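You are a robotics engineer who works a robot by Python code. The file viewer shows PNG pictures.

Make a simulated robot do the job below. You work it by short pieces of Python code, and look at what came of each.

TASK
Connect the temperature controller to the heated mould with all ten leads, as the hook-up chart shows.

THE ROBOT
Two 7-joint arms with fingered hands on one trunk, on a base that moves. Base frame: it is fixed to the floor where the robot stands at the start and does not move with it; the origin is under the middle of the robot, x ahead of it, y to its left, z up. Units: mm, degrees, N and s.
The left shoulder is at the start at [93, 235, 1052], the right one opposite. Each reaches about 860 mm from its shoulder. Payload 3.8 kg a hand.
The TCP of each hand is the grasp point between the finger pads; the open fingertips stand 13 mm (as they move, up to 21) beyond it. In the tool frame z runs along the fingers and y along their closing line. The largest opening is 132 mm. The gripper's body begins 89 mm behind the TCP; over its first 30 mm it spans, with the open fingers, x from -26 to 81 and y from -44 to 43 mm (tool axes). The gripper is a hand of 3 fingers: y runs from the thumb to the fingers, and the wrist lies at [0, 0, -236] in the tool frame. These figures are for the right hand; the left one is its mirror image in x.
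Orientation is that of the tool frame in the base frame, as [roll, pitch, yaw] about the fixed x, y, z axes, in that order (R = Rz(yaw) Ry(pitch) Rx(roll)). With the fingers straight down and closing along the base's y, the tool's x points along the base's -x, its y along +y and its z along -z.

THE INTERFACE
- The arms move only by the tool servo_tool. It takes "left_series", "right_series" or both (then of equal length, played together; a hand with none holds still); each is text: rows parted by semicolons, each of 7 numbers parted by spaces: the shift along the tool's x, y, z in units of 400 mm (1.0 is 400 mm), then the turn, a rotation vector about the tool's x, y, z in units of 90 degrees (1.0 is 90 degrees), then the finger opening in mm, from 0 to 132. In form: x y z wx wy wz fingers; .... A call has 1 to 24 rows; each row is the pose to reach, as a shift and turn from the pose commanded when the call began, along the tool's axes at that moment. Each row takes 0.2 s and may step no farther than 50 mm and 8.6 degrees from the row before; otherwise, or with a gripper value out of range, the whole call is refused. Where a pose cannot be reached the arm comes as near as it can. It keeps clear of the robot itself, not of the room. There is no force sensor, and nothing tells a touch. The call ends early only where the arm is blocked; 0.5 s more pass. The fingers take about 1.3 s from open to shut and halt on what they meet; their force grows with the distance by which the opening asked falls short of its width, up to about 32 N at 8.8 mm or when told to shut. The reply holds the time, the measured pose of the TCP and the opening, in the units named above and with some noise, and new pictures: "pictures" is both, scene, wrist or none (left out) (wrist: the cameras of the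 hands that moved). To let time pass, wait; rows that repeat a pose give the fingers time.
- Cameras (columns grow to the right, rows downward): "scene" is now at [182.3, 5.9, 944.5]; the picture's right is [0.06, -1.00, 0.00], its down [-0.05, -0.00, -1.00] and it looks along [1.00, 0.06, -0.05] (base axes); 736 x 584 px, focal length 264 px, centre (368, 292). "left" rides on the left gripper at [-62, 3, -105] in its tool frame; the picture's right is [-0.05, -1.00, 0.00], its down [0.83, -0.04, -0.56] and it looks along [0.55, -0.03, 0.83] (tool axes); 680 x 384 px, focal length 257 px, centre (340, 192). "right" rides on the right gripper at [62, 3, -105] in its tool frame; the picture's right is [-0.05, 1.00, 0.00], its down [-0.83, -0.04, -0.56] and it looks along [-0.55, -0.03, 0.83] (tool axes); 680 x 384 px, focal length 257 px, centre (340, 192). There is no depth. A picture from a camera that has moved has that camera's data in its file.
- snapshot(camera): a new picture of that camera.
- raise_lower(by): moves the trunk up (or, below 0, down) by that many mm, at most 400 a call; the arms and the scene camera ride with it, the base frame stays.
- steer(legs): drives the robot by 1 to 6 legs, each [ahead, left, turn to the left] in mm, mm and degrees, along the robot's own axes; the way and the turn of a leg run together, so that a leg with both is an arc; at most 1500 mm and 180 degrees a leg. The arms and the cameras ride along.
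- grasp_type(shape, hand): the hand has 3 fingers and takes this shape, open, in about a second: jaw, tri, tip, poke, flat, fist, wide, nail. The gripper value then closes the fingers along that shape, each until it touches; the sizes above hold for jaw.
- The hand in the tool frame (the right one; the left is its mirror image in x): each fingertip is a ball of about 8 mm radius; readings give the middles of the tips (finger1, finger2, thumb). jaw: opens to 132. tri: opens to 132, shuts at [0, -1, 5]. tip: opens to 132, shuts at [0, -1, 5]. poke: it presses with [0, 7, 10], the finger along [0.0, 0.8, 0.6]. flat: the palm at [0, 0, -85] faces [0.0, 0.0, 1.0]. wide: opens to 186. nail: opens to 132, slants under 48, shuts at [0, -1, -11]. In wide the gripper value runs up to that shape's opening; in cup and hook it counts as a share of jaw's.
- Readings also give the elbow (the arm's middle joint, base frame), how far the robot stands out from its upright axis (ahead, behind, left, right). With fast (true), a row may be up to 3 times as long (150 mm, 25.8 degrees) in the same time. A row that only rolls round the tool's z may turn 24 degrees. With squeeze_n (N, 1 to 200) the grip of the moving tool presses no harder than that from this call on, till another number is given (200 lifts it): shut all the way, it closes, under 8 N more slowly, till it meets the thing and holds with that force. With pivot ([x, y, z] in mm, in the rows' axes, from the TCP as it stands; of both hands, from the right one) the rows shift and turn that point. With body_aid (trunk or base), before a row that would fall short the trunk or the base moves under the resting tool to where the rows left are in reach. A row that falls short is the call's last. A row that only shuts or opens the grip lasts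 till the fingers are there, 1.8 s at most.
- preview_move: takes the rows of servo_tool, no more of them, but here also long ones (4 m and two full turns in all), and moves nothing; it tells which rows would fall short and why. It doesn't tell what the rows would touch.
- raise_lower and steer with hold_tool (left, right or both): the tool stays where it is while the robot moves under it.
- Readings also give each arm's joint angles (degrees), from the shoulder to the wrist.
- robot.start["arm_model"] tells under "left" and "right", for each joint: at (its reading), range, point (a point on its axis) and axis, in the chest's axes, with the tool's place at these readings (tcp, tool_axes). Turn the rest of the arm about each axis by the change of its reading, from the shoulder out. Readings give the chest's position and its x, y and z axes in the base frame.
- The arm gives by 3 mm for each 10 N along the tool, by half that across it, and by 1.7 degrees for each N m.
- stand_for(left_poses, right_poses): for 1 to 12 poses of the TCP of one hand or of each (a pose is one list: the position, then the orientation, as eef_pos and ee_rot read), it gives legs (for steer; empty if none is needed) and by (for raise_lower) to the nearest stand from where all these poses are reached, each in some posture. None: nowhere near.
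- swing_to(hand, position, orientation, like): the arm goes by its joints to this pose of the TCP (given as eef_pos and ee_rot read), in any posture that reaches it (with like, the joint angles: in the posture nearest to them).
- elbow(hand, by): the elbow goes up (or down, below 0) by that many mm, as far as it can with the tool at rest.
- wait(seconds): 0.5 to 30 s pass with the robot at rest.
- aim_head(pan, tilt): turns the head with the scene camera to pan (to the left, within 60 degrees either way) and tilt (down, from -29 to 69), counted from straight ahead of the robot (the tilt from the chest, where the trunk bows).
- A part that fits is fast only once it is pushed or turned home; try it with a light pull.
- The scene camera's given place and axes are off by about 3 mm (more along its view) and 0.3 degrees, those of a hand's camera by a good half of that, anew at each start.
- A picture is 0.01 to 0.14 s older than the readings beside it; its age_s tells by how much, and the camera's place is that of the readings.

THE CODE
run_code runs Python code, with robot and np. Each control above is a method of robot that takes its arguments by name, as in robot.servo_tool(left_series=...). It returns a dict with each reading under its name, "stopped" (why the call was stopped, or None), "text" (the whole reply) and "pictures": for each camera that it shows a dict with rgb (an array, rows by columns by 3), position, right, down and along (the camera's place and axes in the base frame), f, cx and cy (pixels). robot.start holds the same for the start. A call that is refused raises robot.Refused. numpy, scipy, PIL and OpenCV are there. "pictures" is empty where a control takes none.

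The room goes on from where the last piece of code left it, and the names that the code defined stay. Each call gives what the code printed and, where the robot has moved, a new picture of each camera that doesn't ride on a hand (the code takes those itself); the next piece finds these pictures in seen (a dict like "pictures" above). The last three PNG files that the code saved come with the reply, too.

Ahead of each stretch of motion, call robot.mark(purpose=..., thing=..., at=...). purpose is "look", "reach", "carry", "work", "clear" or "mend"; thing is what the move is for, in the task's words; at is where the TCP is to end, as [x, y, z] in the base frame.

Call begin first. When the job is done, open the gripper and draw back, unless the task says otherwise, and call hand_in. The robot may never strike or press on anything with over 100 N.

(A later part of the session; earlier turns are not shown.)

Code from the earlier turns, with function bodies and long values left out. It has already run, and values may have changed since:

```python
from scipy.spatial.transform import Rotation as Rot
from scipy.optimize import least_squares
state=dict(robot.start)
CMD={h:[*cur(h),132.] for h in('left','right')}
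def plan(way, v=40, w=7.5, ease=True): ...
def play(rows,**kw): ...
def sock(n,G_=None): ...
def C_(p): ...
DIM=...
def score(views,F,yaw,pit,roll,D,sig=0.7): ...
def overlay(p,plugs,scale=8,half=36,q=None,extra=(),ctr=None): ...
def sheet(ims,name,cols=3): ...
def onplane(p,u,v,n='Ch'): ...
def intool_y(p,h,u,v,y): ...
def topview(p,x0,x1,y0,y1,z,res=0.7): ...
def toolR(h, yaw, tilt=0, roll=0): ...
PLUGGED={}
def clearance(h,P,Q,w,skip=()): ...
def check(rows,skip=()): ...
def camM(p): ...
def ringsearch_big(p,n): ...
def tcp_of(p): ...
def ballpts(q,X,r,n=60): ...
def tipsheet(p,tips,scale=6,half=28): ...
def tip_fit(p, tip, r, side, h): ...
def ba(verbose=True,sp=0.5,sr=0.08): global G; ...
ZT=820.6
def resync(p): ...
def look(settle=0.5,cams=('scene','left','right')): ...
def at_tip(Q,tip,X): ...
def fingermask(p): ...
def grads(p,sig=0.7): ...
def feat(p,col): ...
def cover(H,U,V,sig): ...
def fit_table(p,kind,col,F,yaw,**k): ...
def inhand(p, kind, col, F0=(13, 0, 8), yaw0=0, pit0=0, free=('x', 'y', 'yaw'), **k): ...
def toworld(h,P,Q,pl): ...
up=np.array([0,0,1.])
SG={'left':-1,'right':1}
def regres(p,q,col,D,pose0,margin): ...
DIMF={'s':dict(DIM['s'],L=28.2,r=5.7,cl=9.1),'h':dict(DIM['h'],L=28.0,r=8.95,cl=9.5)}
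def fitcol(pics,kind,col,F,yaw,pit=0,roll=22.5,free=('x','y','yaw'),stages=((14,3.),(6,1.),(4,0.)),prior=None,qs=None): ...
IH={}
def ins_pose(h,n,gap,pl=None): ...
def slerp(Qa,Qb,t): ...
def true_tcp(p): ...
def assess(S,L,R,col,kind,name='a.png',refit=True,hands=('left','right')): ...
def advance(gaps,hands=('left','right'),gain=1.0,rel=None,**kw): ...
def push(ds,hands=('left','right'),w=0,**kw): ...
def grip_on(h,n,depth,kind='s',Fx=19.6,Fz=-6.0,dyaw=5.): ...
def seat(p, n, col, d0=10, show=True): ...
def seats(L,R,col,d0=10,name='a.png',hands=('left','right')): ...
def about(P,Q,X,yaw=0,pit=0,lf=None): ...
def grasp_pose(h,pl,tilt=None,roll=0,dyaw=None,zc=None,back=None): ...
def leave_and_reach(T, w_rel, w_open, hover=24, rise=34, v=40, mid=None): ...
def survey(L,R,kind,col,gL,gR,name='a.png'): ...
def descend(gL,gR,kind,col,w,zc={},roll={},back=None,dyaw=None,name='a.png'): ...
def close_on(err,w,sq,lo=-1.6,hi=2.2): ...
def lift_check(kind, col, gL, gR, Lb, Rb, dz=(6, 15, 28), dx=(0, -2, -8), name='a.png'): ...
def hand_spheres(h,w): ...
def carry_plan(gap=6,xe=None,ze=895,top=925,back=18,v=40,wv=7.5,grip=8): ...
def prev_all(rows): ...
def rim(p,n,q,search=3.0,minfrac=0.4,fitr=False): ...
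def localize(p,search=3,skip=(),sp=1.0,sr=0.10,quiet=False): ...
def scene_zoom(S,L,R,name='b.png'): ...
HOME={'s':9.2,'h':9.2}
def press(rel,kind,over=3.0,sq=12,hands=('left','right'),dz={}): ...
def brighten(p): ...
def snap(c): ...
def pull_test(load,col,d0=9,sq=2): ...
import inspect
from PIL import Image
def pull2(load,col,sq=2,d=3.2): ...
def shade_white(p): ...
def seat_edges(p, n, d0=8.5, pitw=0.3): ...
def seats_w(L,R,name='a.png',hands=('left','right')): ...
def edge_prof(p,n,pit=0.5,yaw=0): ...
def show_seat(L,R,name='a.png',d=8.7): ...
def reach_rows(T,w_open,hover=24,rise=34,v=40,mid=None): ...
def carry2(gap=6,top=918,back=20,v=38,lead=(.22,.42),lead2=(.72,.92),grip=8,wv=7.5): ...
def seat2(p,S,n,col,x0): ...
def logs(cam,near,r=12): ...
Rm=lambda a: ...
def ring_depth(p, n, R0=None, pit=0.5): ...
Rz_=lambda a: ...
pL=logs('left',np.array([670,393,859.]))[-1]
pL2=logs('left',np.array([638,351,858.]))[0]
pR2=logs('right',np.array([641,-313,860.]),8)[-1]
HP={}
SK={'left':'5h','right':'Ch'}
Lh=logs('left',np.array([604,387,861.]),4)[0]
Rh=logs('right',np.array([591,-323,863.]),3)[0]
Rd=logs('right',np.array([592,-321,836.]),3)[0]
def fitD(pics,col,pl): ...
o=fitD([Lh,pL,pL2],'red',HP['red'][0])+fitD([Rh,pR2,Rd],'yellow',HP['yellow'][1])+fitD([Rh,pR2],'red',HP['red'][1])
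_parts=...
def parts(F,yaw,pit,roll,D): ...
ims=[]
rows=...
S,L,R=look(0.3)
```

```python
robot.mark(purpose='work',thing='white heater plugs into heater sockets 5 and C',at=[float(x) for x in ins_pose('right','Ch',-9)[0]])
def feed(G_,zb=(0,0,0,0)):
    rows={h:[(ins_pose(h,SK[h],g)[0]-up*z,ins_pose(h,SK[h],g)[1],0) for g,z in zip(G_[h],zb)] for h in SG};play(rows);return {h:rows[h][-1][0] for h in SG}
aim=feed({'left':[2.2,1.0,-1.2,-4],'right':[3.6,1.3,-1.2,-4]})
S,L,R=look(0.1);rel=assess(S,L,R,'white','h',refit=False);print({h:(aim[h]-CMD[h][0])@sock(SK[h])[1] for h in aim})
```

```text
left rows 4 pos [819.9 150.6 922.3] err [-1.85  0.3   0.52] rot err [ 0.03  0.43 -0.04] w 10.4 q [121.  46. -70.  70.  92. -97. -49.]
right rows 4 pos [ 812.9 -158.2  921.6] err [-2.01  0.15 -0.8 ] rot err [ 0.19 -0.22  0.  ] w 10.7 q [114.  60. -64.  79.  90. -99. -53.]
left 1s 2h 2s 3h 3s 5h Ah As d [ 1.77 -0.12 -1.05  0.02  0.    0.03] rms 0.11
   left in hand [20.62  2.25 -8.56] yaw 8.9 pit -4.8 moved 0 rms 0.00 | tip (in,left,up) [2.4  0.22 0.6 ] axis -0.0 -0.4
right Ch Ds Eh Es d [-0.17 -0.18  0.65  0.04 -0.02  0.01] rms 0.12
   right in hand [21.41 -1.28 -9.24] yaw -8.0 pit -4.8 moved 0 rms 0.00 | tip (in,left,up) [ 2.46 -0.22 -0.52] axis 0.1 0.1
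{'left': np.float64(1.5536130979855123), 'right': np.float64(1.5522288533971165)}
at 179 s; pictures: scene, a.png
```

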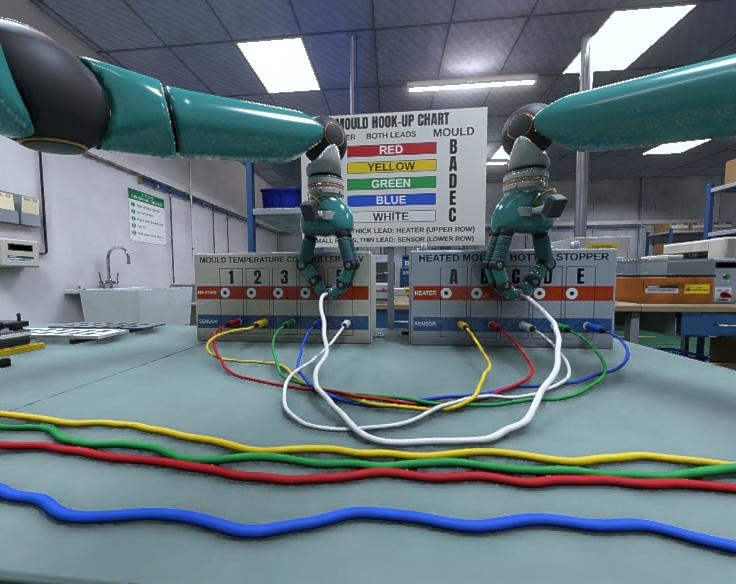

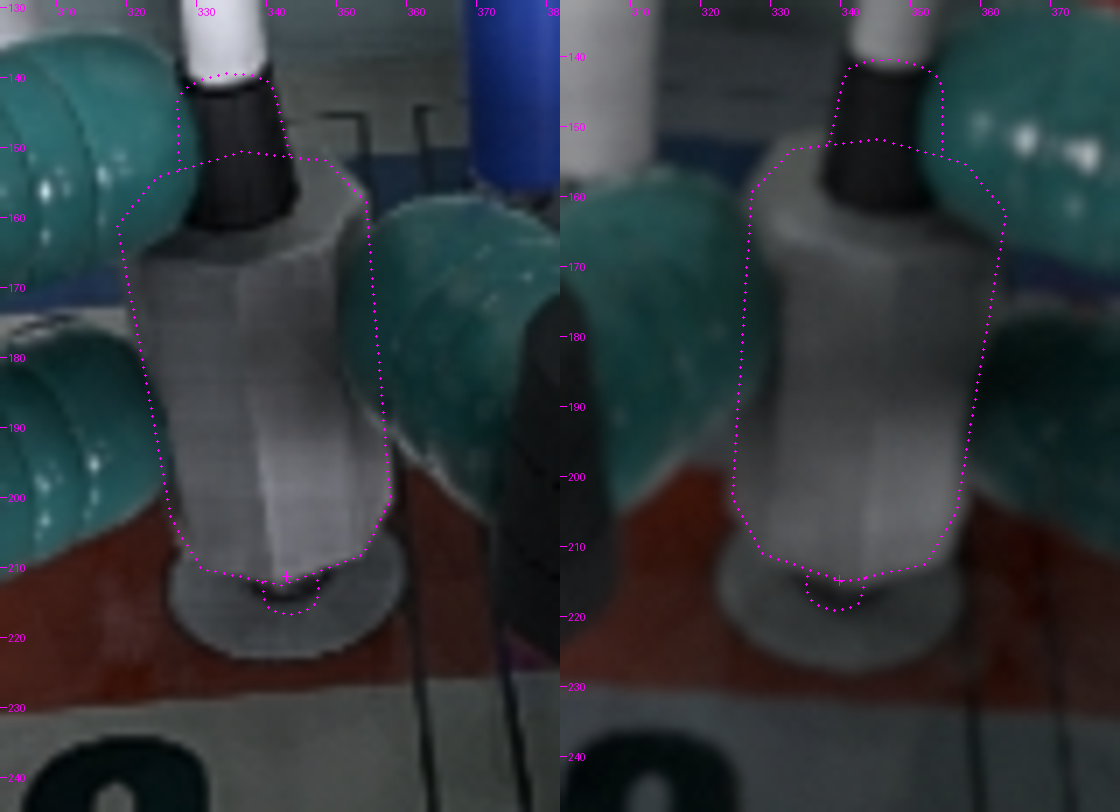

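```python
rows={}
for h in SG:
    X,nr,lf=sock(SK[h]);P,Q,_=CMD[h];c=-0.6*(rel[h][1]*lf+rel[h][2]*up);T_=7.6
    rows[h]=[(P+nr*T_*t+c*min(1,t*2.5),Q,0) for t in(.28,.56,.82,1)];aim[h]=aim[h]+nr*T_
play(rows,squeeze_n=20)
S,L,R=look(0.1);rel=assess(S,L,R,'white','h',refit=False);load={h:(aim[h]-CMD[h][0])@sock(SK[h])[1] for h in aim};print(load)
for p in(L,R): print(edge_prof(p,SK[p['cam']]))
```

```text
left rows 4 pos [823.5 150.1 921. ] err [-4.29 -0.17 -1.25] rot err [-0.01  0.22 -0.01] w 10.5 q [122.  45. -70.  67.  92. -97. -51.]
right rows 4 pos [ 817.1 -159.2  922.3] err [-3.85 -0.58  0.17] rot err [-0.15  0.56  0.03] w 10.1 q [114.  59. -64.  76.  90. -99. -54.]
left 1s 2s 3h 3s 5h Ah As d [ 0.34  1.09  1.29 -0.02 -0.05  0.01] rms 0.11
   left in hand [20.62  2.25 -8.56] yaw 8.9 pit -4.8 moved 0 rms 0.00 | tip (in,left,up) [5.88 0.09 0.19] axis -0.1 -0.6
right Ch Cs Ds Eh Es d [0.21 0.55 1.03 0.03 0.01 0.02] rms 0.13
   right in hand [21.41 -1.28 -9.24] yaw -8.0 pit -4.8 moved 0 rms 0.00 | tip (in,left,up) [ 6.45 -0.11 -0.33] axis 0.1 -0.5
{'left': np.float64(5.646271032641846), 'right': np.float64(5.087443357527655)}
(array([11.4,  5.1,  4.5]), array([0.96, 1.18, 2.52], dtype=float32))
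(array([11.4,  4.5,  4.5]), array([0.54, 1.13, 1.44], dtype=float32))
at 181 s; pictures: scene, a.png
```

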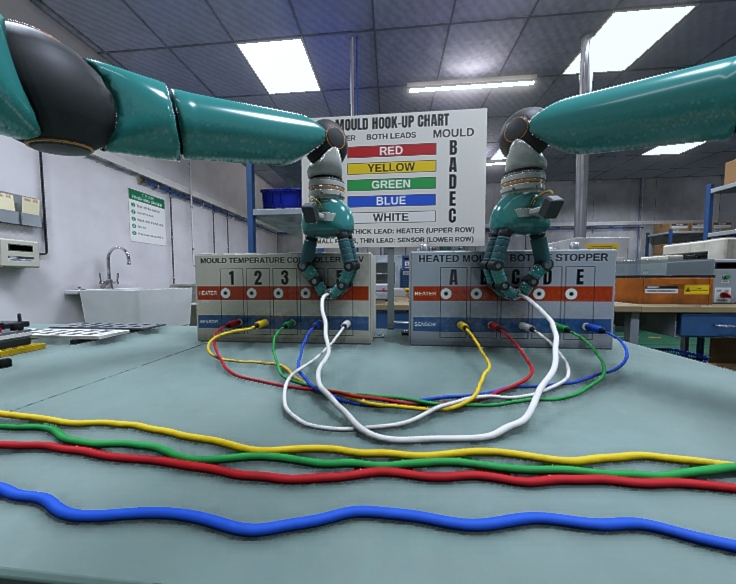

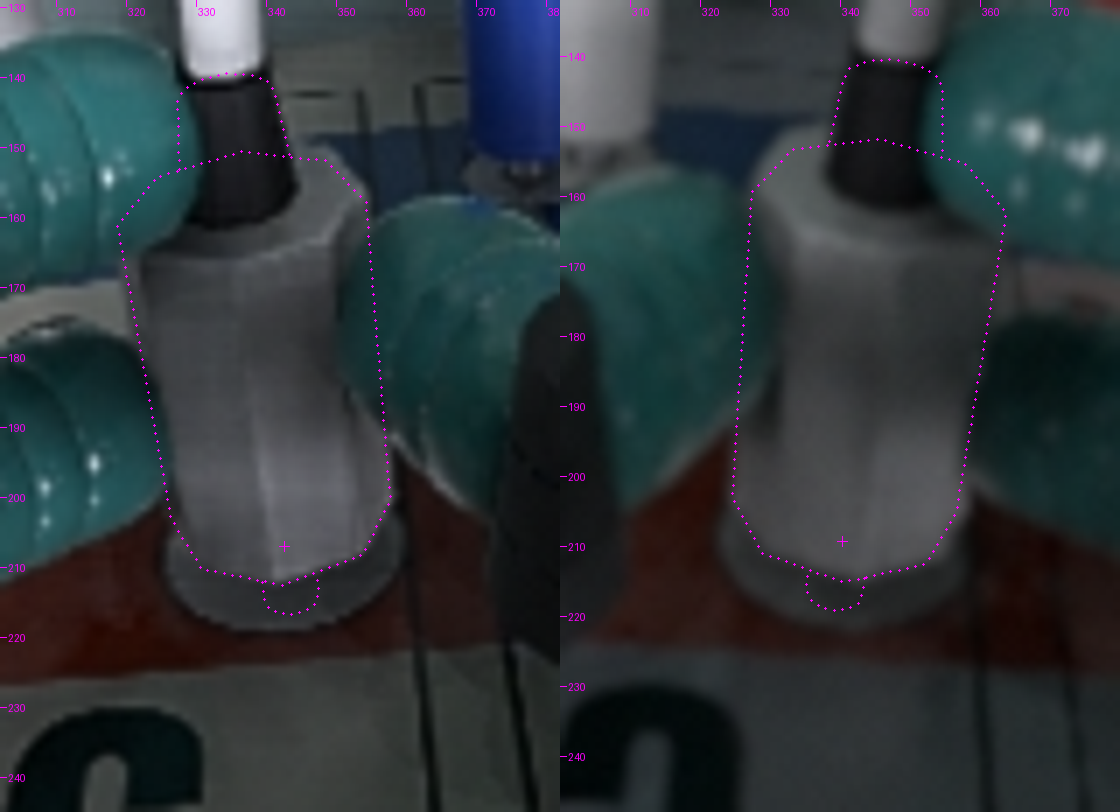

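```python
h='left';X,nr,lf=sock(SK[h]);P,Q,_=CMD[h]
play({h:[(P+nr*1.5,Q,0),(P+nr*2.8,Q,0)]},squeeze_n=26);aim[h]=aim[h]+nr*2.8
S,L,R=look(0.1);rel=assess(S,L,R,'white','h',refit=False);load={h:(aim[h]-CMD[h][0])@sock(SK[h])[1] for h in aim};print(load)
for p in(L,R): print(edge_prof(p,SK[p['cam']]))
print(state['left_fingertips']);print({k:v for k,v in state.items() if k not in('pictures','text') and ('chest' in k or 'base' in k)})
```

```text
left rows 2 pos [827.1 150.2 921.7] err [ 0.6  -0.14 -0.62] rot err [-0.05 -0.1   0.17] w 11.0 q [122.  44. -70.  66.  91. -97. -51.]
left 1s 2s 3h 3s As d [ 1.77  0.49 -0.38 -0.   -0.01 -0.09] rms 0.17
   left in hand [20.62  2.25 -8.56] yaw 8.9 pit -4.8 moved 0 rms 0.00 | tip (in,left,up) [ 9.46 -0.15  0.11] axis -0.0 -0.6
right Ch Cs Ds Eh Es d [0.21 0.6  1.   0.03 0.01 0.03] rms 0.14
   right in hand [21.41 -1.28 -9.24] yaw -8.0 pit -4.8 moved 0 rms 0.00 | tip (in,left,up) [ 6.67 -0.07 -0.29] axis 0.0 -0.5
{'left': np.float64(4.87232563173934), 'right': np.float64(4.867170883176304)}
(array([11.1,  8.6,  8. ]), array([0.8 , 0.99, 2.62], dtype=float32))
(array([11.4,  4.8,  4.7]), array([0.53, 1.09, 1.44], dtype=float32))
[[-12.8, 11.8, 5.0], [11.9, 13.0, 6.6], [0.1, -13.0, 2.8]]
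{'chest position': [238.2, 50.0, 1048.8], 'chest axes': [[0.8746, 0.0011, -0.4848], [-0.0014, 1.0, -0.0002], [0.4848, 0.0008, 0.8746]]}
at 181 s; pictures: scene, a.png
```

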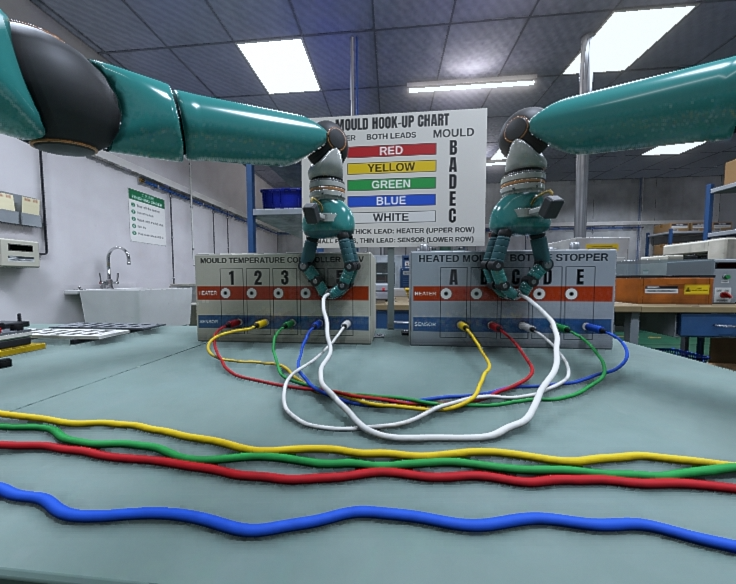

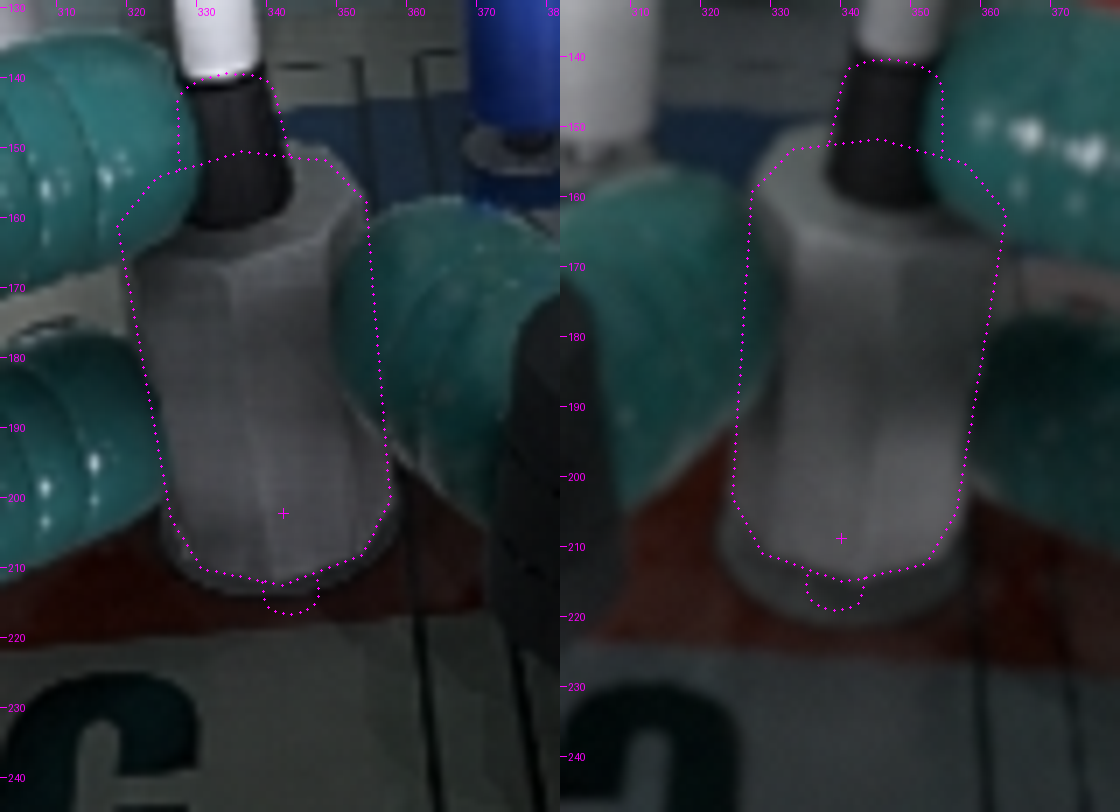

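```python
rows={}
for h,dd in(('left',2.2),('right',5.2)):
    X,nr,lf=sock(SK[h]);P,Q,_=CMD[h];rows[h]=[(P+nr*dd*t,Q,0) for t in(.45,.8,1)];aim[h]=aim[h]+nr*dd
play(rows,squeeze_n=26)
S,L,R=look(0.1);rel=assess(S,L,R,'white','h',refit=False);load={h:(aim[h]-CMD[h][0])@sock(SK[h])[1] for h in aim};print(load)
for p in(L,R): print(edge_prof(p,SK[p['cam']]))
print({h:clearance(h,CMD[h][0],CMD[h][1],11) for h in SG})
Image.fromarray(np.concatenate([L['rgb'],R['rgb']],0)).resize((1020,1152),Image.LANCZOS).save('b.png')
```

```text
left rows 3 pos [828.  149.8 922.1] err [-1.47 -0.18 -0.12] rot err [0.02 0.22 0.09] w 11.1 q [122.  44. -70.  65.  91. -97. -52.]
right rows 3 pos [ 822.5 -159.7  920.7] err [-0.34 -1.1  -1.68] rot err [-0.01 -0.03  0.14] w 10.0 q [115.  58. -64.  74.  90. -99. -55.]
left 1s 2s 3h 3s 4s Ah As d [ 1.41  0.18 -0.61  0.02  0.03  0.12] rms 0.08
   left in hand [20.62  2.25 -8.56] yaw 8.9 pit -4.8 moved 0 rms 0.00 | tip (in,left,up) [10.6   0.04 -0.11] axis -0.0 -0.8
right Ah Ch Cs Dh Ds Eh Es d [-0.28  0.98  0.11  0.04 -0.01  0.04] rms 0.22
   right in hand [21.41 -1.28 -9.24] yaw -8.0 pit -4.8 moved 0 rms 0.00 | tip (in,left,up) [11.47 -0.32 -0.93] axis 0.1 -0.5
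{'left': np.float64(5.9034493026849635), 'right': np.float64(5.255569045420709)}
(array([10.9,  9.5,  9. ]), array([1.13, 1.14, 2.28], dtype=float32))
(array([11.1,  9. ,  9. ]), array([0.89, 1.02, 1.46], dtype=float32))
{'left': {'table': np.float64(87.48405935764686), 'ctl': np.float64(2.5921691874280413), 'mould': np.float64(89.38942560673057), 'plugs': np.float64(44.717833727504576)}, 'right': {'table': np.float64(87.12892169863244), 'ctl': np.float64(187.6044450149295), 'mould': np.float64(2.2130853470092298), 'plugs': np.float64(44.1813243884575)}}
at 182 s; pictures: scene, a.png, b.png
```

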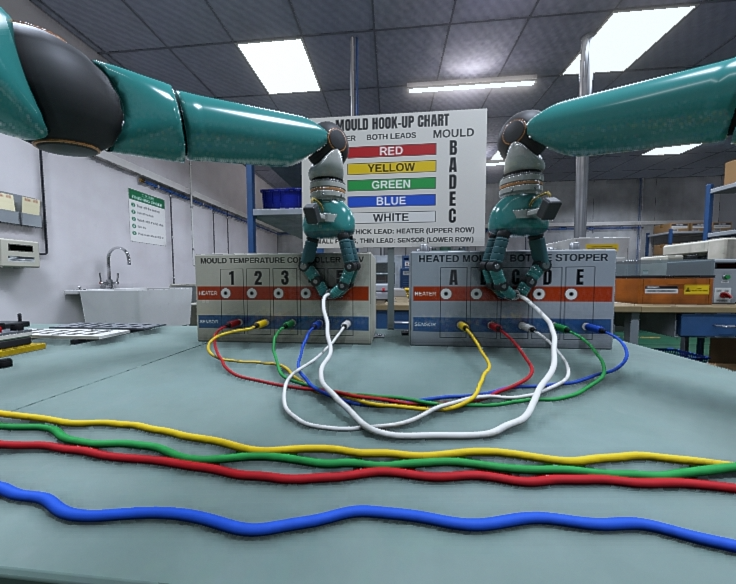

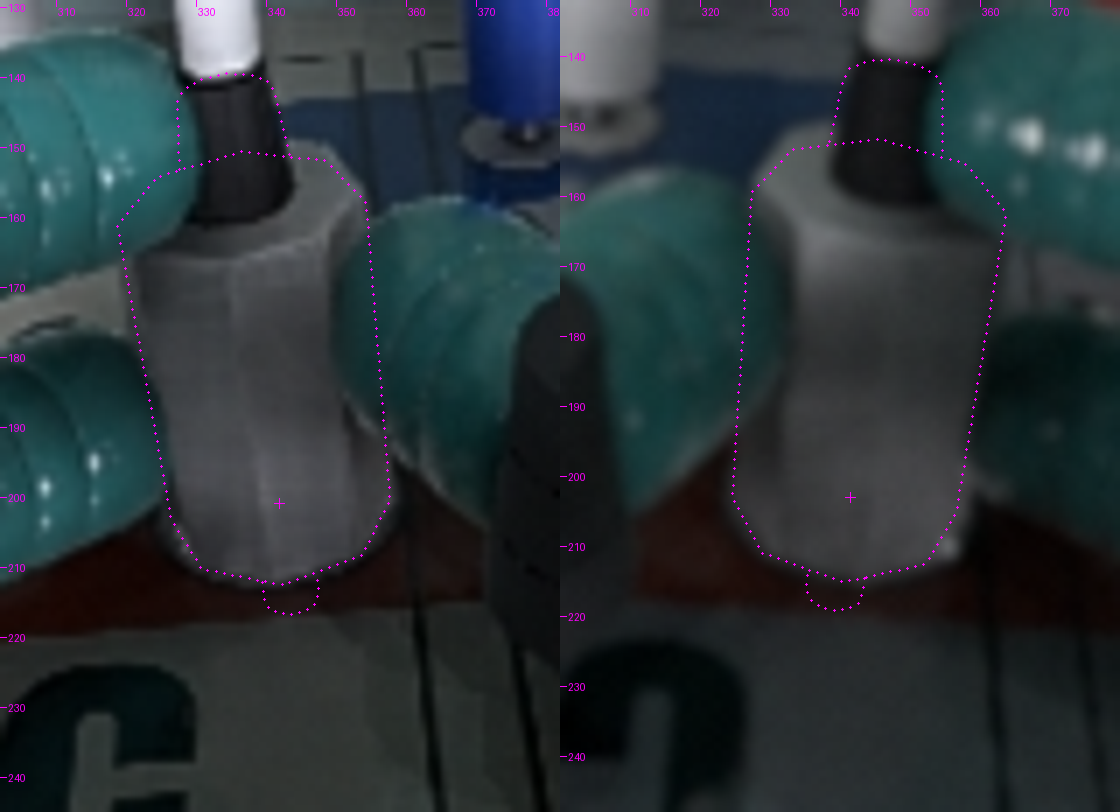

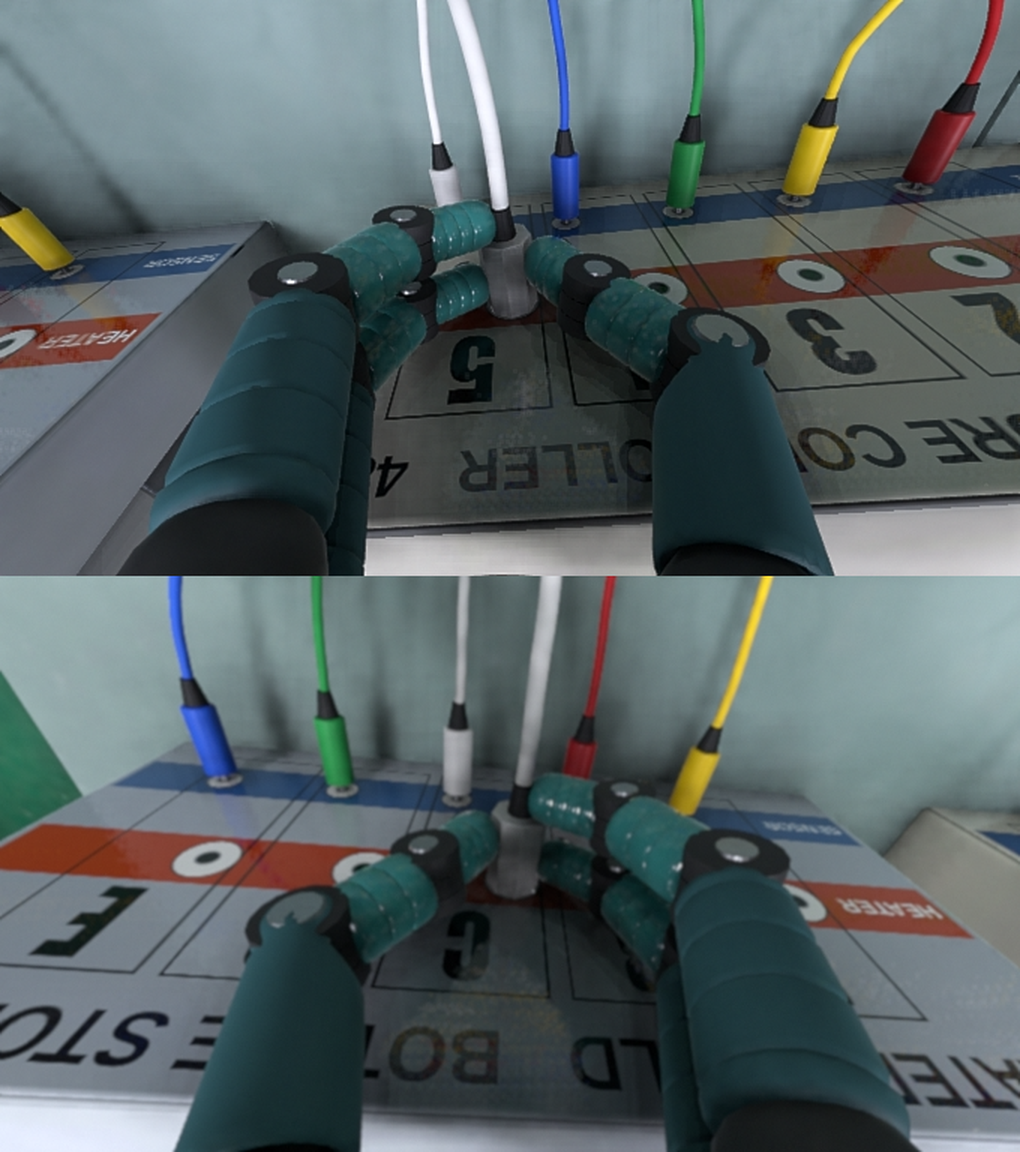

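```python
S,L,R=pull2(load,'white heater',sq=3,d=3.2)
rel=assess(S,L,R,'white','h',refit=False,name='b.png')
for p in(L,R): print(edge_prof(p,SK[p['cam']]))
robot.mark(purpose='clear',thing='white heater plugs: let go',at=[float(x) for x in CMD['right'][0]])
push([0],w=26,squeeze_n=200);S,L,R=look(0.2);show_seat(L,R,d=10)
```

```text
left rows 1 pos [827.6 149.6 921.9] err [-1.64 -0.57 -0.19] rot err [-0.08 -0.34  0.18] w 11.0 q [122.  45. -70.  67.  91. -97. -51.]
right rows 1 pos [ 822.1 -159.5  921. ] err [-1.14 -0.6  -0.77] rot err [ 0.19 -0.36 -0.05] w 9.5 q [114.  59. -64.  75.  90. -99. -54.]
left rows 2 pos [827.1 149.9 921.6] err [ 1.06 -0.34 -0.49] rot err [-0.21 -0.52  0.18] w 11.1 q [121.  45. -70.  68.  91. -97. -50.]
right rows 2 pos [ 820.7 -158.6  921.6] err [ 0.65  0.24 -0.17] rot err [ 0.2  -0.46 -0.05] w 9.4 q [114.  59. -64.  76.  90. -99. -54.]
left 1s 2s 3h 3s Ah As d [ 1.89 -0.39  1.2   0.02  0.08  0.08] rms 0.09
   left in hand [20.62  2.25 -8.56] yaw 8.9 pit -4.8 moved 0 rms 0.00 | tip (in,left,up) [ 9.54 -0.18 -0.21] axis 0.1 -0.3
right Ah Ch Cs Dh Ds Eh Es d [ 0.65  0.07  0.73  0.04 -0.03  0.02] rms 0.17
   right in hand [21.41 -1.28 -9.24] yaw -8.0 pit -4.8 moved 0 rms 0.00 | tip (in,left,up) [10.58 -0.22  0.2 ] axis 0.1 -0.1
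(array([11. ,  8.7,  8.2]), array([0.93, 1.16, 2.26], dtype=float32))
(array([11.2,  9.1,  9. ]), array([0.83, 1.08, 1.45], dtype=float32))
left rows 1 pos [826.  149.8 921.8] err [-1.32 -0.16  0.08] rot err [-0.05  0.06  0.08] w 26.0 q [121.  45. -70.  68.  91. -97. -50.]
right rows 1 pos [ 820.  -159.8  922. ] err [-1.5  -1.05 -0.65] rot err [-0.01  0.07  0.03] w 25.0 q [114.  60. -64.  76.  90. -99. -54.]
left 1s 2s 3h 3s Ah As d [ 0.75 -0.05 -0.8   0.04 -0.01 -0.01] rms 0.18
   5h (array([11.3,  8.5,  8. ]), array([0.84, 1.45, 2.49], dtype=float32))
right Ch Cs Ds Eh Es d [ 0.   -0.59  0.82  0.08 -0.01  0.05] rms 0.19
   Ch (array([11.3,  8.8,  8.9]), array([0.67, 1.11, 1.36], dtype=float32))
at 185 s; pictures: scene, b.png, a.png
```

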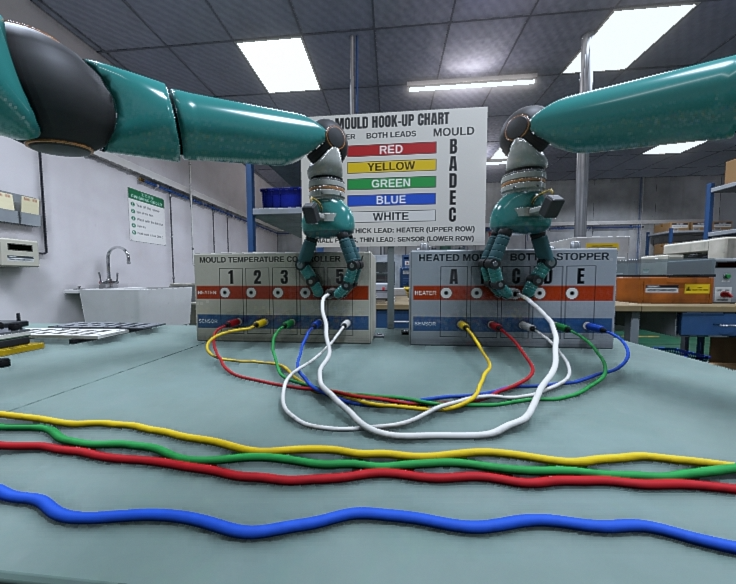

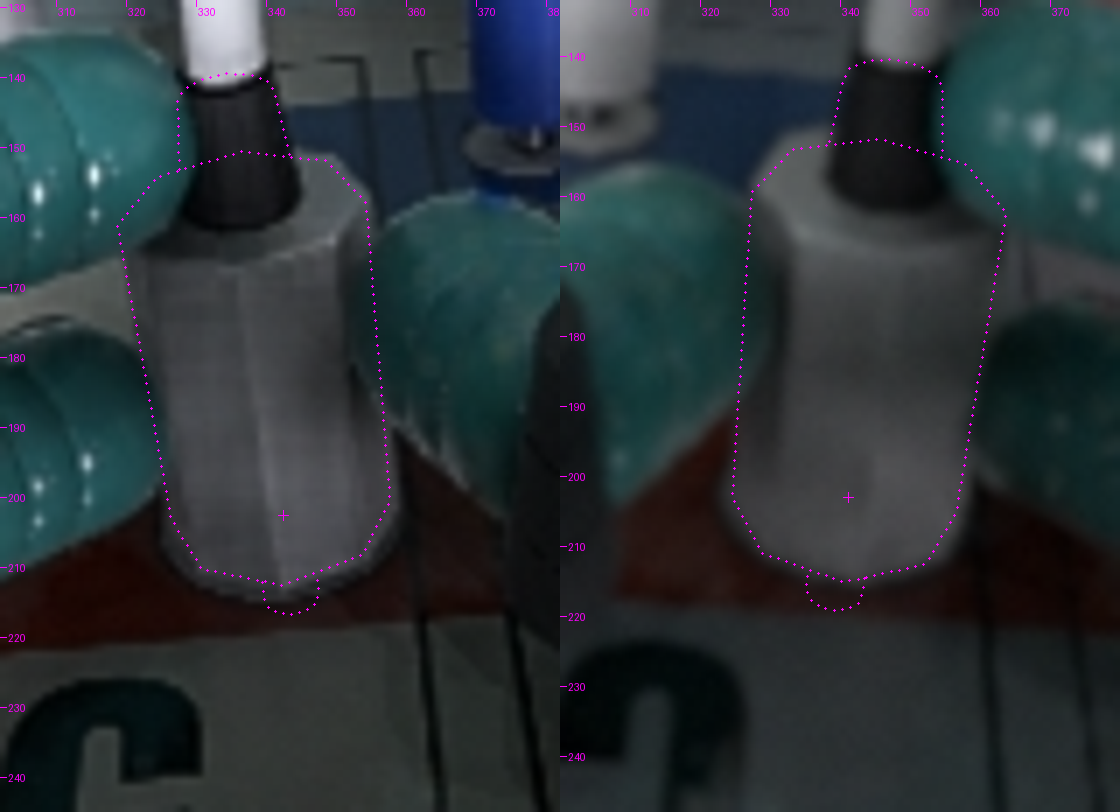

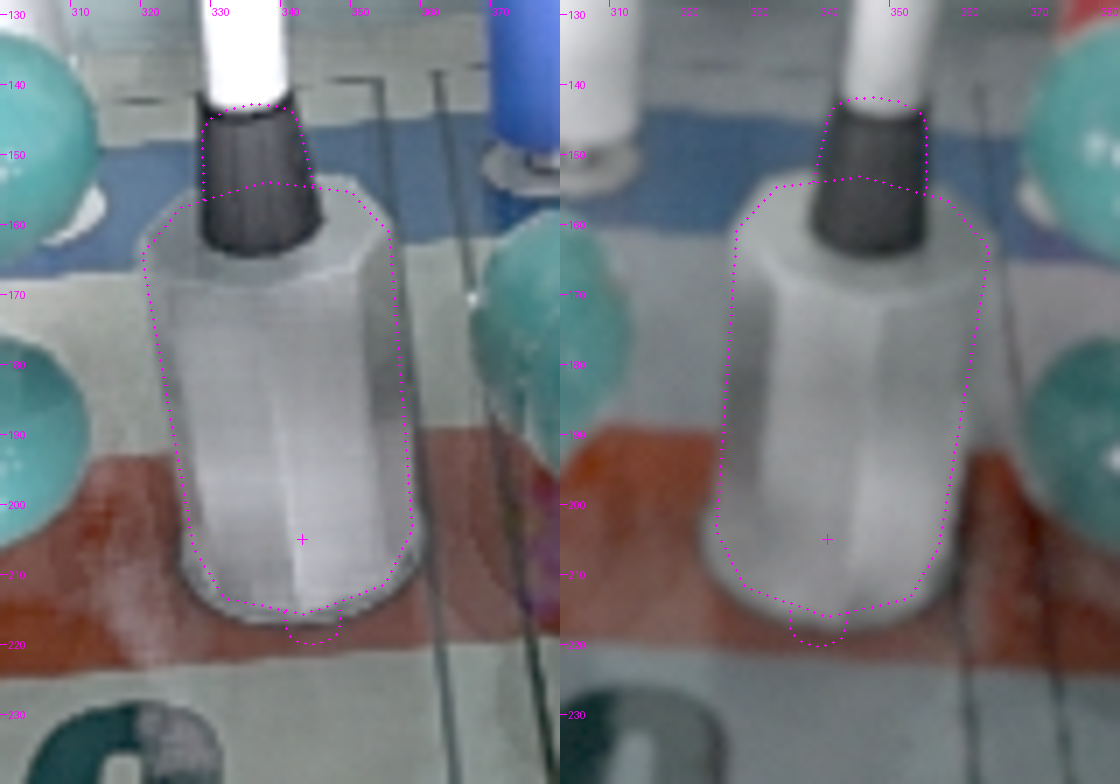

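```python
PLUGGED.update({'5h':'white','Ch':'white'})
def grip2(h,n,depth,Fx=21.,zt=-4.6,dyaw=6.,tilt=7.5,roll=0.):
    D=DIM[n[1]];pl=(np.array([Fx,-SG[h]*(0.3+Fx*np.tan(np.radians(dyaw))),zt-Fx*np.tan(np.radians(tilt))]),-SG[h]*dyaw,-tilt,22.5,D)
    P,Q=ins_pose(h,n,-depth,pl);X,nr,lf=sock(n);Rr=Rot.from_rotvec(-nr*np.radians(roll)).as_matrix()   # roll>0: top of the hand toward +y
    return X+Rr@(P-X),Rr@Q,pl
def clear2(h,P,Q,w,skip=()):
    S_=hand_spheres(h,w);W=P+S_[:,:3]@Q.T;r=S_[:,3];o=clearance(h,P,Q,w);o={k:o[k] for k in('ctl','mould')};o={'panel':min(o.values())}
    for n in PLUGGED:
        if n in skip: continue
        X,nr,_=sock(n);D=DIM[n[1]];t=np.clip((X-W)@nr,0,D['L']+(4 if n[1]=='s' else 0));d=(np.linalg.norm(W-(X-np.outer(t,nr)),axis=1)-r-D['r']).min()
        if d<12: o[n]=d
    return {k:round(float(v),1) for k,v in o.items()}
SKn={'left':'5s','right':'Cs'};way={}
for h,n in SKn.items():
    P1,Q1,pl=grip2(h,n,8.8,roll=12);P0,Q0,_=CMD[h];print(h,P1-P0,Q1[:,2],clear2(h,P1,Q1,19),'closed',clear2(h,P1,Q1,7,(n,)),'home',clear2(h,*grip2(h,n,13,roll=12)[:2],7,(n,)))
    m=lambda a,b:P0+(P1-P0)*[a,a,b]
    way[h]=[(m(.05,.33),slerp(Q0,Q1,.3),26),(m(.65,.62),slerp(Q0,Q1,.75),24),(m(1,.82),Q1,20),(P1,Q1,19)]
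rows=plan(way,v=[14,14,12,10])
for h in rows:
    for r in rows[h]: print(h,np.round(r[0]),round(r[2]),clear2(h,*r))
print(prev_all(rows))
```

```text
left [ -3.78 -25.7  -56.42] [ 0.13 -0.21 -0.97] {'panel': 7.5, '5s': 3.6, '4s': 9.3, '5h': 4.5} closed {'panel': 6.8, '5h': 2.9} home {'panel': 2.6, '5h': 2.5}
right [ -3.55 -22.49 -58.31] [ 0.13 -0.21 -0.97] {'panel': 7.5, 'Bs': 4.6, 'Cs': 3.6, 'Ch': 6.2} closed {'panel': 6.8, 'Bs': 9.2, 'Ch': 4.3} home {'panel': 2.6, 'Bs': 9.2, 'Ch': 4.3}
left [826. 149. 911.] 26 {'panel': 5.7, '5h': 5.7}
left [826. 148. 900.] 26 {'panel': 5.7, '5h': 9.3}
left [824. 137. 889.] 25 {'panel': 6.6, '5h': 5.6}
left [823. 127. 880.] 22 {'panel': 7.3, '5s': 10.2, '5h': 4.8}
left [822. 124. 871.] 20 {'panel': 7.5, '5s': 4.0, '5h': 6.3}
left [822. 124. 865.] 19 {'panel': 7.5, '5s': 3.6, '4s': 9.3, '5h': 4.5}
right [ 820. -159.  912.] 26 {'panel': 5.6, 'Ch': 4.6}
right [ 820. -161.  901.] 26 {'panel': 5.6, 'Ch': 9.8}
right [ 818. -170.  890.] 25 {'panel': 6.6, 'Ch': 10.2}
right [ 817. -179.  880.] 22 {'panel': 7.3, 'Cs': 9.8, 'Ch': 7.2}
right [ 816. -181.  871.] 20 {'panel': 7.5, 'Bs': 9.5, 'Cs': 4.3, 'Ch': 7.4}
right [ 816. -181.  864.] 19 {'panel': 7.5, 'Bs': 4.6, 'Cs': 3.6, 'Ch': 6.2}
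every row is in reach
True
at 185 s; pictures: scene
```

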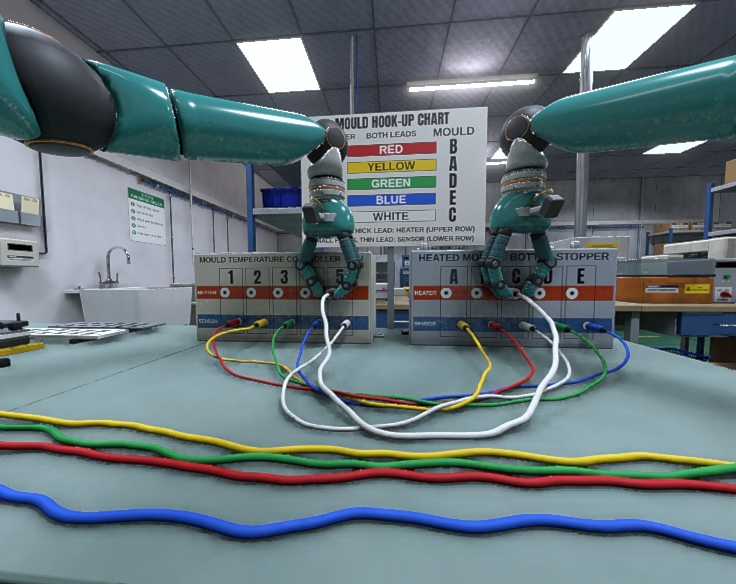

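```python
ROLL={'left':14,'right':12};way={}
for h,n in SKn.items():
    P1,Q1,pl=grip2(h,n,8.8,roll=ROLL[h]);P0,Q0,_=CMD[h];m=lambda a,b:P0+(P1-P0)*[a,a,b];IH[h]=pl
    way[h]=[(m(.05,.33),slerp(Q0,Q1,.3),26),(m(.65,.62),slerp(Q0,Q1,.75),24),(m(1,.82),Q1,20),(P1,Q1,19)]
rows=plan(way,v=[14,14,12,10]);SK=dict(SKn)
robot.mark(purpose='reach',thing='white sensor plugs, to press them fully home',at=[float(x) for x in P1])
play(rows,squeeze_n=200);S,L,R=look(0.2);show_seat(L,R)
for h in SG: P1=grip2(h,SK[h],8.8,roll=ROLL[h])[0];print(h,'to go',P1-CMD[h][0])
Image.fromarray(np.concatenate([L['rgb'],R['rgb']],0)).resize((1020,1152),Image.LANCZOS).save('b.png')
```

```text
left rows 6 pos [820.4 125.8 865.8] err [-2.04  1.65  1.31] rot err [0.21 0.18 0.18] w 19.6 q [109.  50. -65.  79.  91. -81. -44.]
right rows 6 pos [ 815.5 -181.7  862.5] err [-0.88 -0.3  -1.89] rot err [ 0.12 -0.25  0.03] w 19.2 q [110.  59. -70.  83.  79. -97. -47.]
left 3s 5h 5s Ah d [ 0.96  0.42  0.04 -0.01 -0.   -0.01] rms 0.05
   5s (array([8.4, 6.9, 7.1]), array([0.42, 1.62, 2.95], dtype=float32))
right Ch Cs Dh Eh Es d [-0.15 -0.18  0.18  0.04 -0.01  0.03] rms 0.09
   Cs (array([8.5, 6.8, 7.2]), array([0.28, 1.19, 1.38], dtype=float32))
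left to go [ 1.81 -1.01  0.4 ]
right to go [-0.57  0.44  1.45]
at 187 s; pictures: scene, a.png, b.png
```

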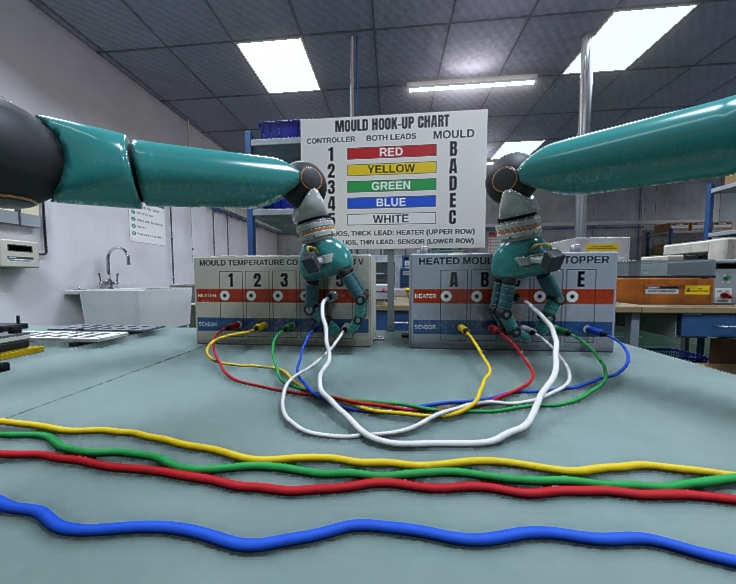

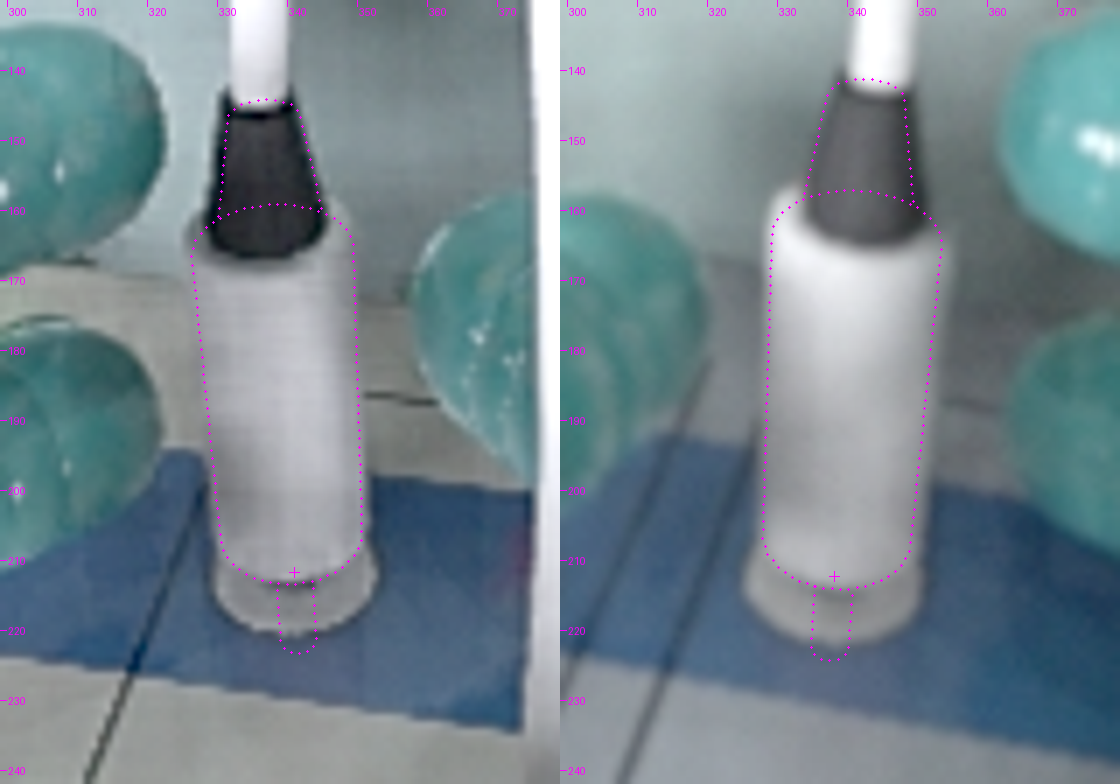

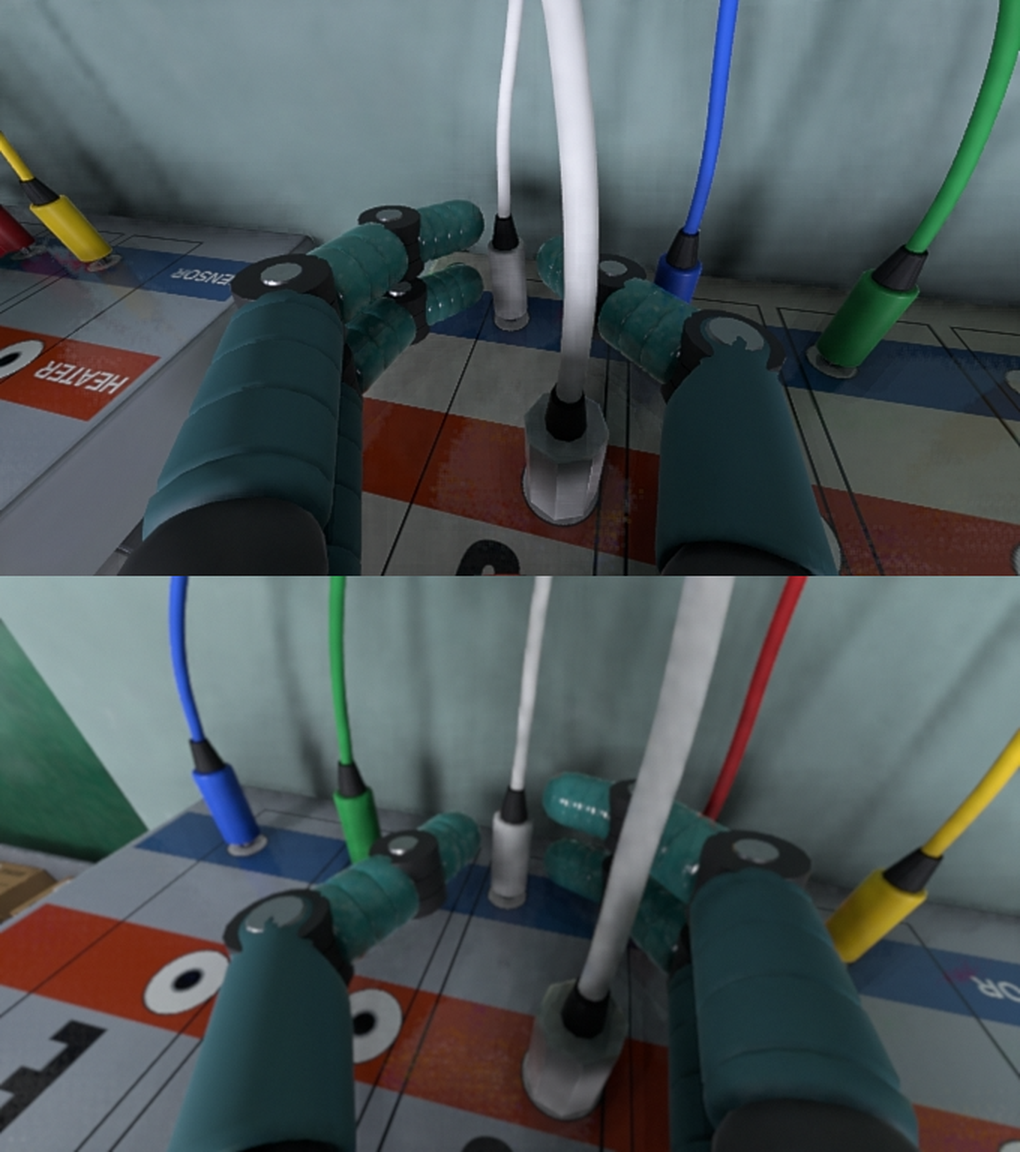

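```python
def grip_press(SKn,ROLL,T_=8.0,sq=24,depth=8.6,w=19):
    rows={};mv=False
    for h,n in SKn.items():
        P1,Q1,pl=grip2(h,n,depth,roll=ROLL[h]);d=P1-CMD[h][0];mv|=np.abs(d).max()>1.3;P=CMD[h][0]+d*0.8;rows[h]=[(P,Q1,w),(P,Q1,0)]
    if not mv: rows={h:[(CMD[h][0],CMD[h][1],0)] for h in SKn}
    play(rows,squeeze_n=sq)
    push([T_*t for t in(.3,.6,.85,1)],hands=tuple(SKn));return {h:CMD[h][0].copy() for h in SKn}
robot.mark(purpose='work',thing='white sensor plugs: press fully home',at=[float(x) for x in CMD['right'][0]+[4,0,0]])
aim=grip_press(SKn,ROLL,8.0)
S,L,R=look(0.1);show_seat(L,R,d=13);load={h:(aim[h]-CMD[h][0])@sock(SK[h])[1] for h in aim};print(load,state['left_fingertips'],state['right_fingertips'])
```

```text
left rows 2 pos [822.5 125.1 864.9] err [0.58 0.74 0.49] rot err [-0.2   0.02  0.22] w 7.1 q [109.  50. -65.  78.  91. -81. -44.]
right rows 2 pos [ 815.6 -180.7  864.8] err [-0.74  0.78  0.7 ] rot err [-0.35  0.31 -0.01] w 6.1 q [110.  58. -70.  82.  79. -98. -48.]
left rows 4 pos [826.1 124.4 866.1] err [-3.82  0.21  1.69] rot err [-0.08  0.21  0.03] w 7.2 q [109.  49. -65.  76.  91. -81. -45.]
right rows 4 pos [ 820.1 -181.   864.4] err [-4.24  0.65  0.3 ] rot err [-0.47  0.49 -0.02] w 6.2 q [111.  57. -70.  80.  79. -98. -49.]
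left 3s 5s Ah d [-0.59  0.77 -0.18 -0.01 -0.    0.08] rms 0.08
   5s (array([12.3, 11. , 11.1]), array([0.38, 1.56, 1.77], dtype=float32))
right Ch Cs Dh Eh Es d [-0.41 -0.29 -0.45  0.02 -0.03  0.06] rms 0.13
   Cs (array([11.9, 10.2, 10.8]), array([0.33, 1.01, 1.17], dtype=float32))
{'left': np.float64(2.960603994868394), 'right': np.float64(4.029415930357887)} [[-12.1, 10.7, 5.1], [12.3, 10.5, 3.4], [0.1, -11.1, 3.8]] [[11.8, 9.6, 5.3], [-12.0, 9.3, 4.7], [-0.7, -11.9, 4.1]]
at 190 s; pictures: scene, a.png
```

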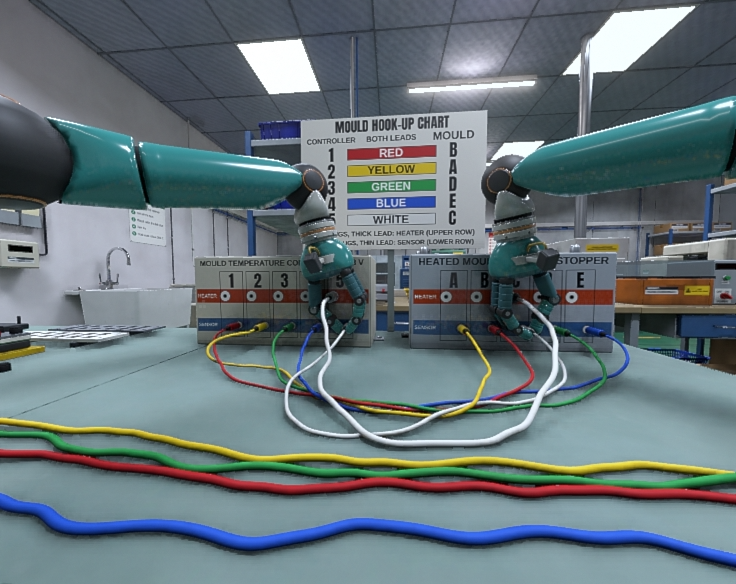

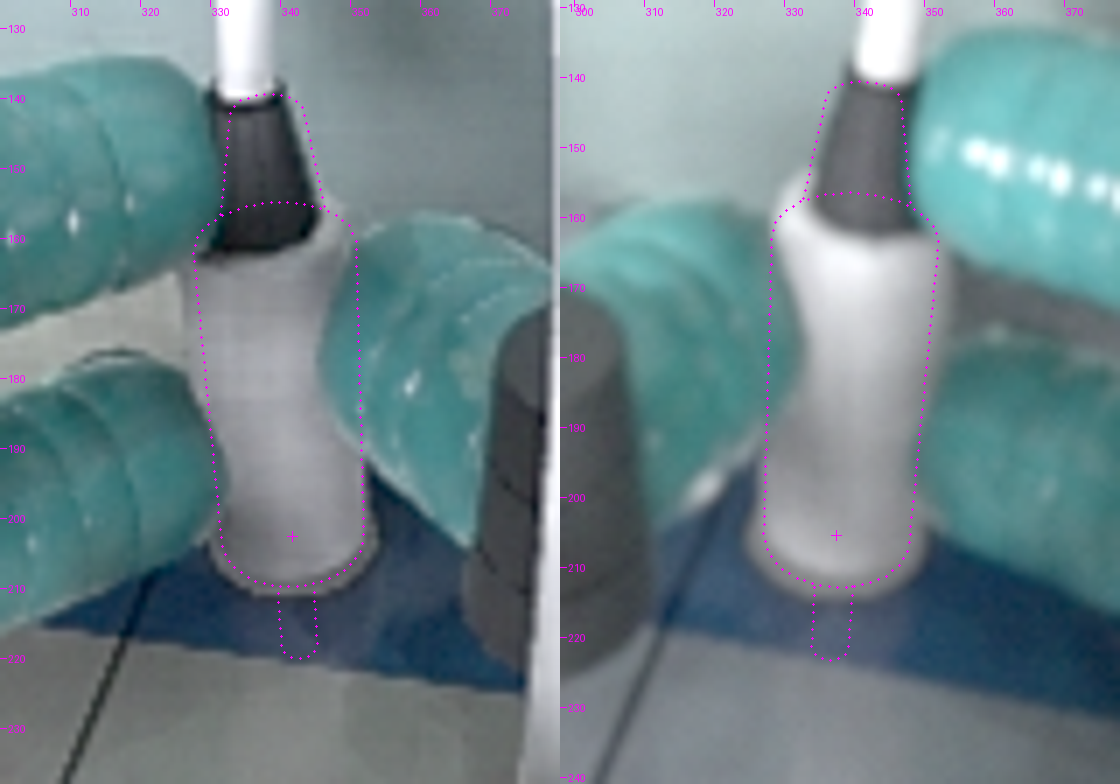

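```python
HOME.update(s=13.,h=10.)
push([1.8,3.4]);aim={h:aim[h]+sock(SK[h])[1]*3.4 for h in aim}
S,L,R=look(0.1);show_seat(L,R,d=13);load={h:(aim[h]-CMD[h][0])@sock(SK[h])[1] for h in aim};print(load,{h:clear2(h,CMD[h][0],CMD[h][1],7,(SK[h],)) for h in SG})
```

```text
left rows 2 pos [829.6 123.2 865.5] err [-0.76 -1.22  0.56] rot err [-0.02  0.14 -0.02] w 7.2 q [110.  48. -65.  75.  91. -82. -46.]
right rows 2 pos [ 821.1 -182.1  864.9] err [-2.62 -1.11 -0.  ] rot err [-0.01 -0.01  0.15] w 6.1 q [111.  57. -70.  79.  79. -98. -49.]
left 3s 5s d [ 1.71  0.49 -0.2  -0.02  0.03 -0.02] rms 0.07
   5s (array([12.9, 12.5, 12.6]), array([0.2 , 1.29, 1.87], dtype=float32))
right As Cs Dh Eh Es d [-0.04  0.9   0.28  0.01 -0.02  0.02] rms 0.15
   Cs (array([12.9, 12.3, 12.9]), array([0.28, 1.12, 1.28], dtype=float32))
{'left': np.float64(4.568604593744151), 'right': np.float64(5.3322865263508925)} {'left': {'panel': 0.5, '4s': 11.4, '5h': 4.8}, 'right': {'panel': 0.8, 'Bs': 9.1, 'Ch': 5.0}}
at 190 s; pictures: scene, a.png
```

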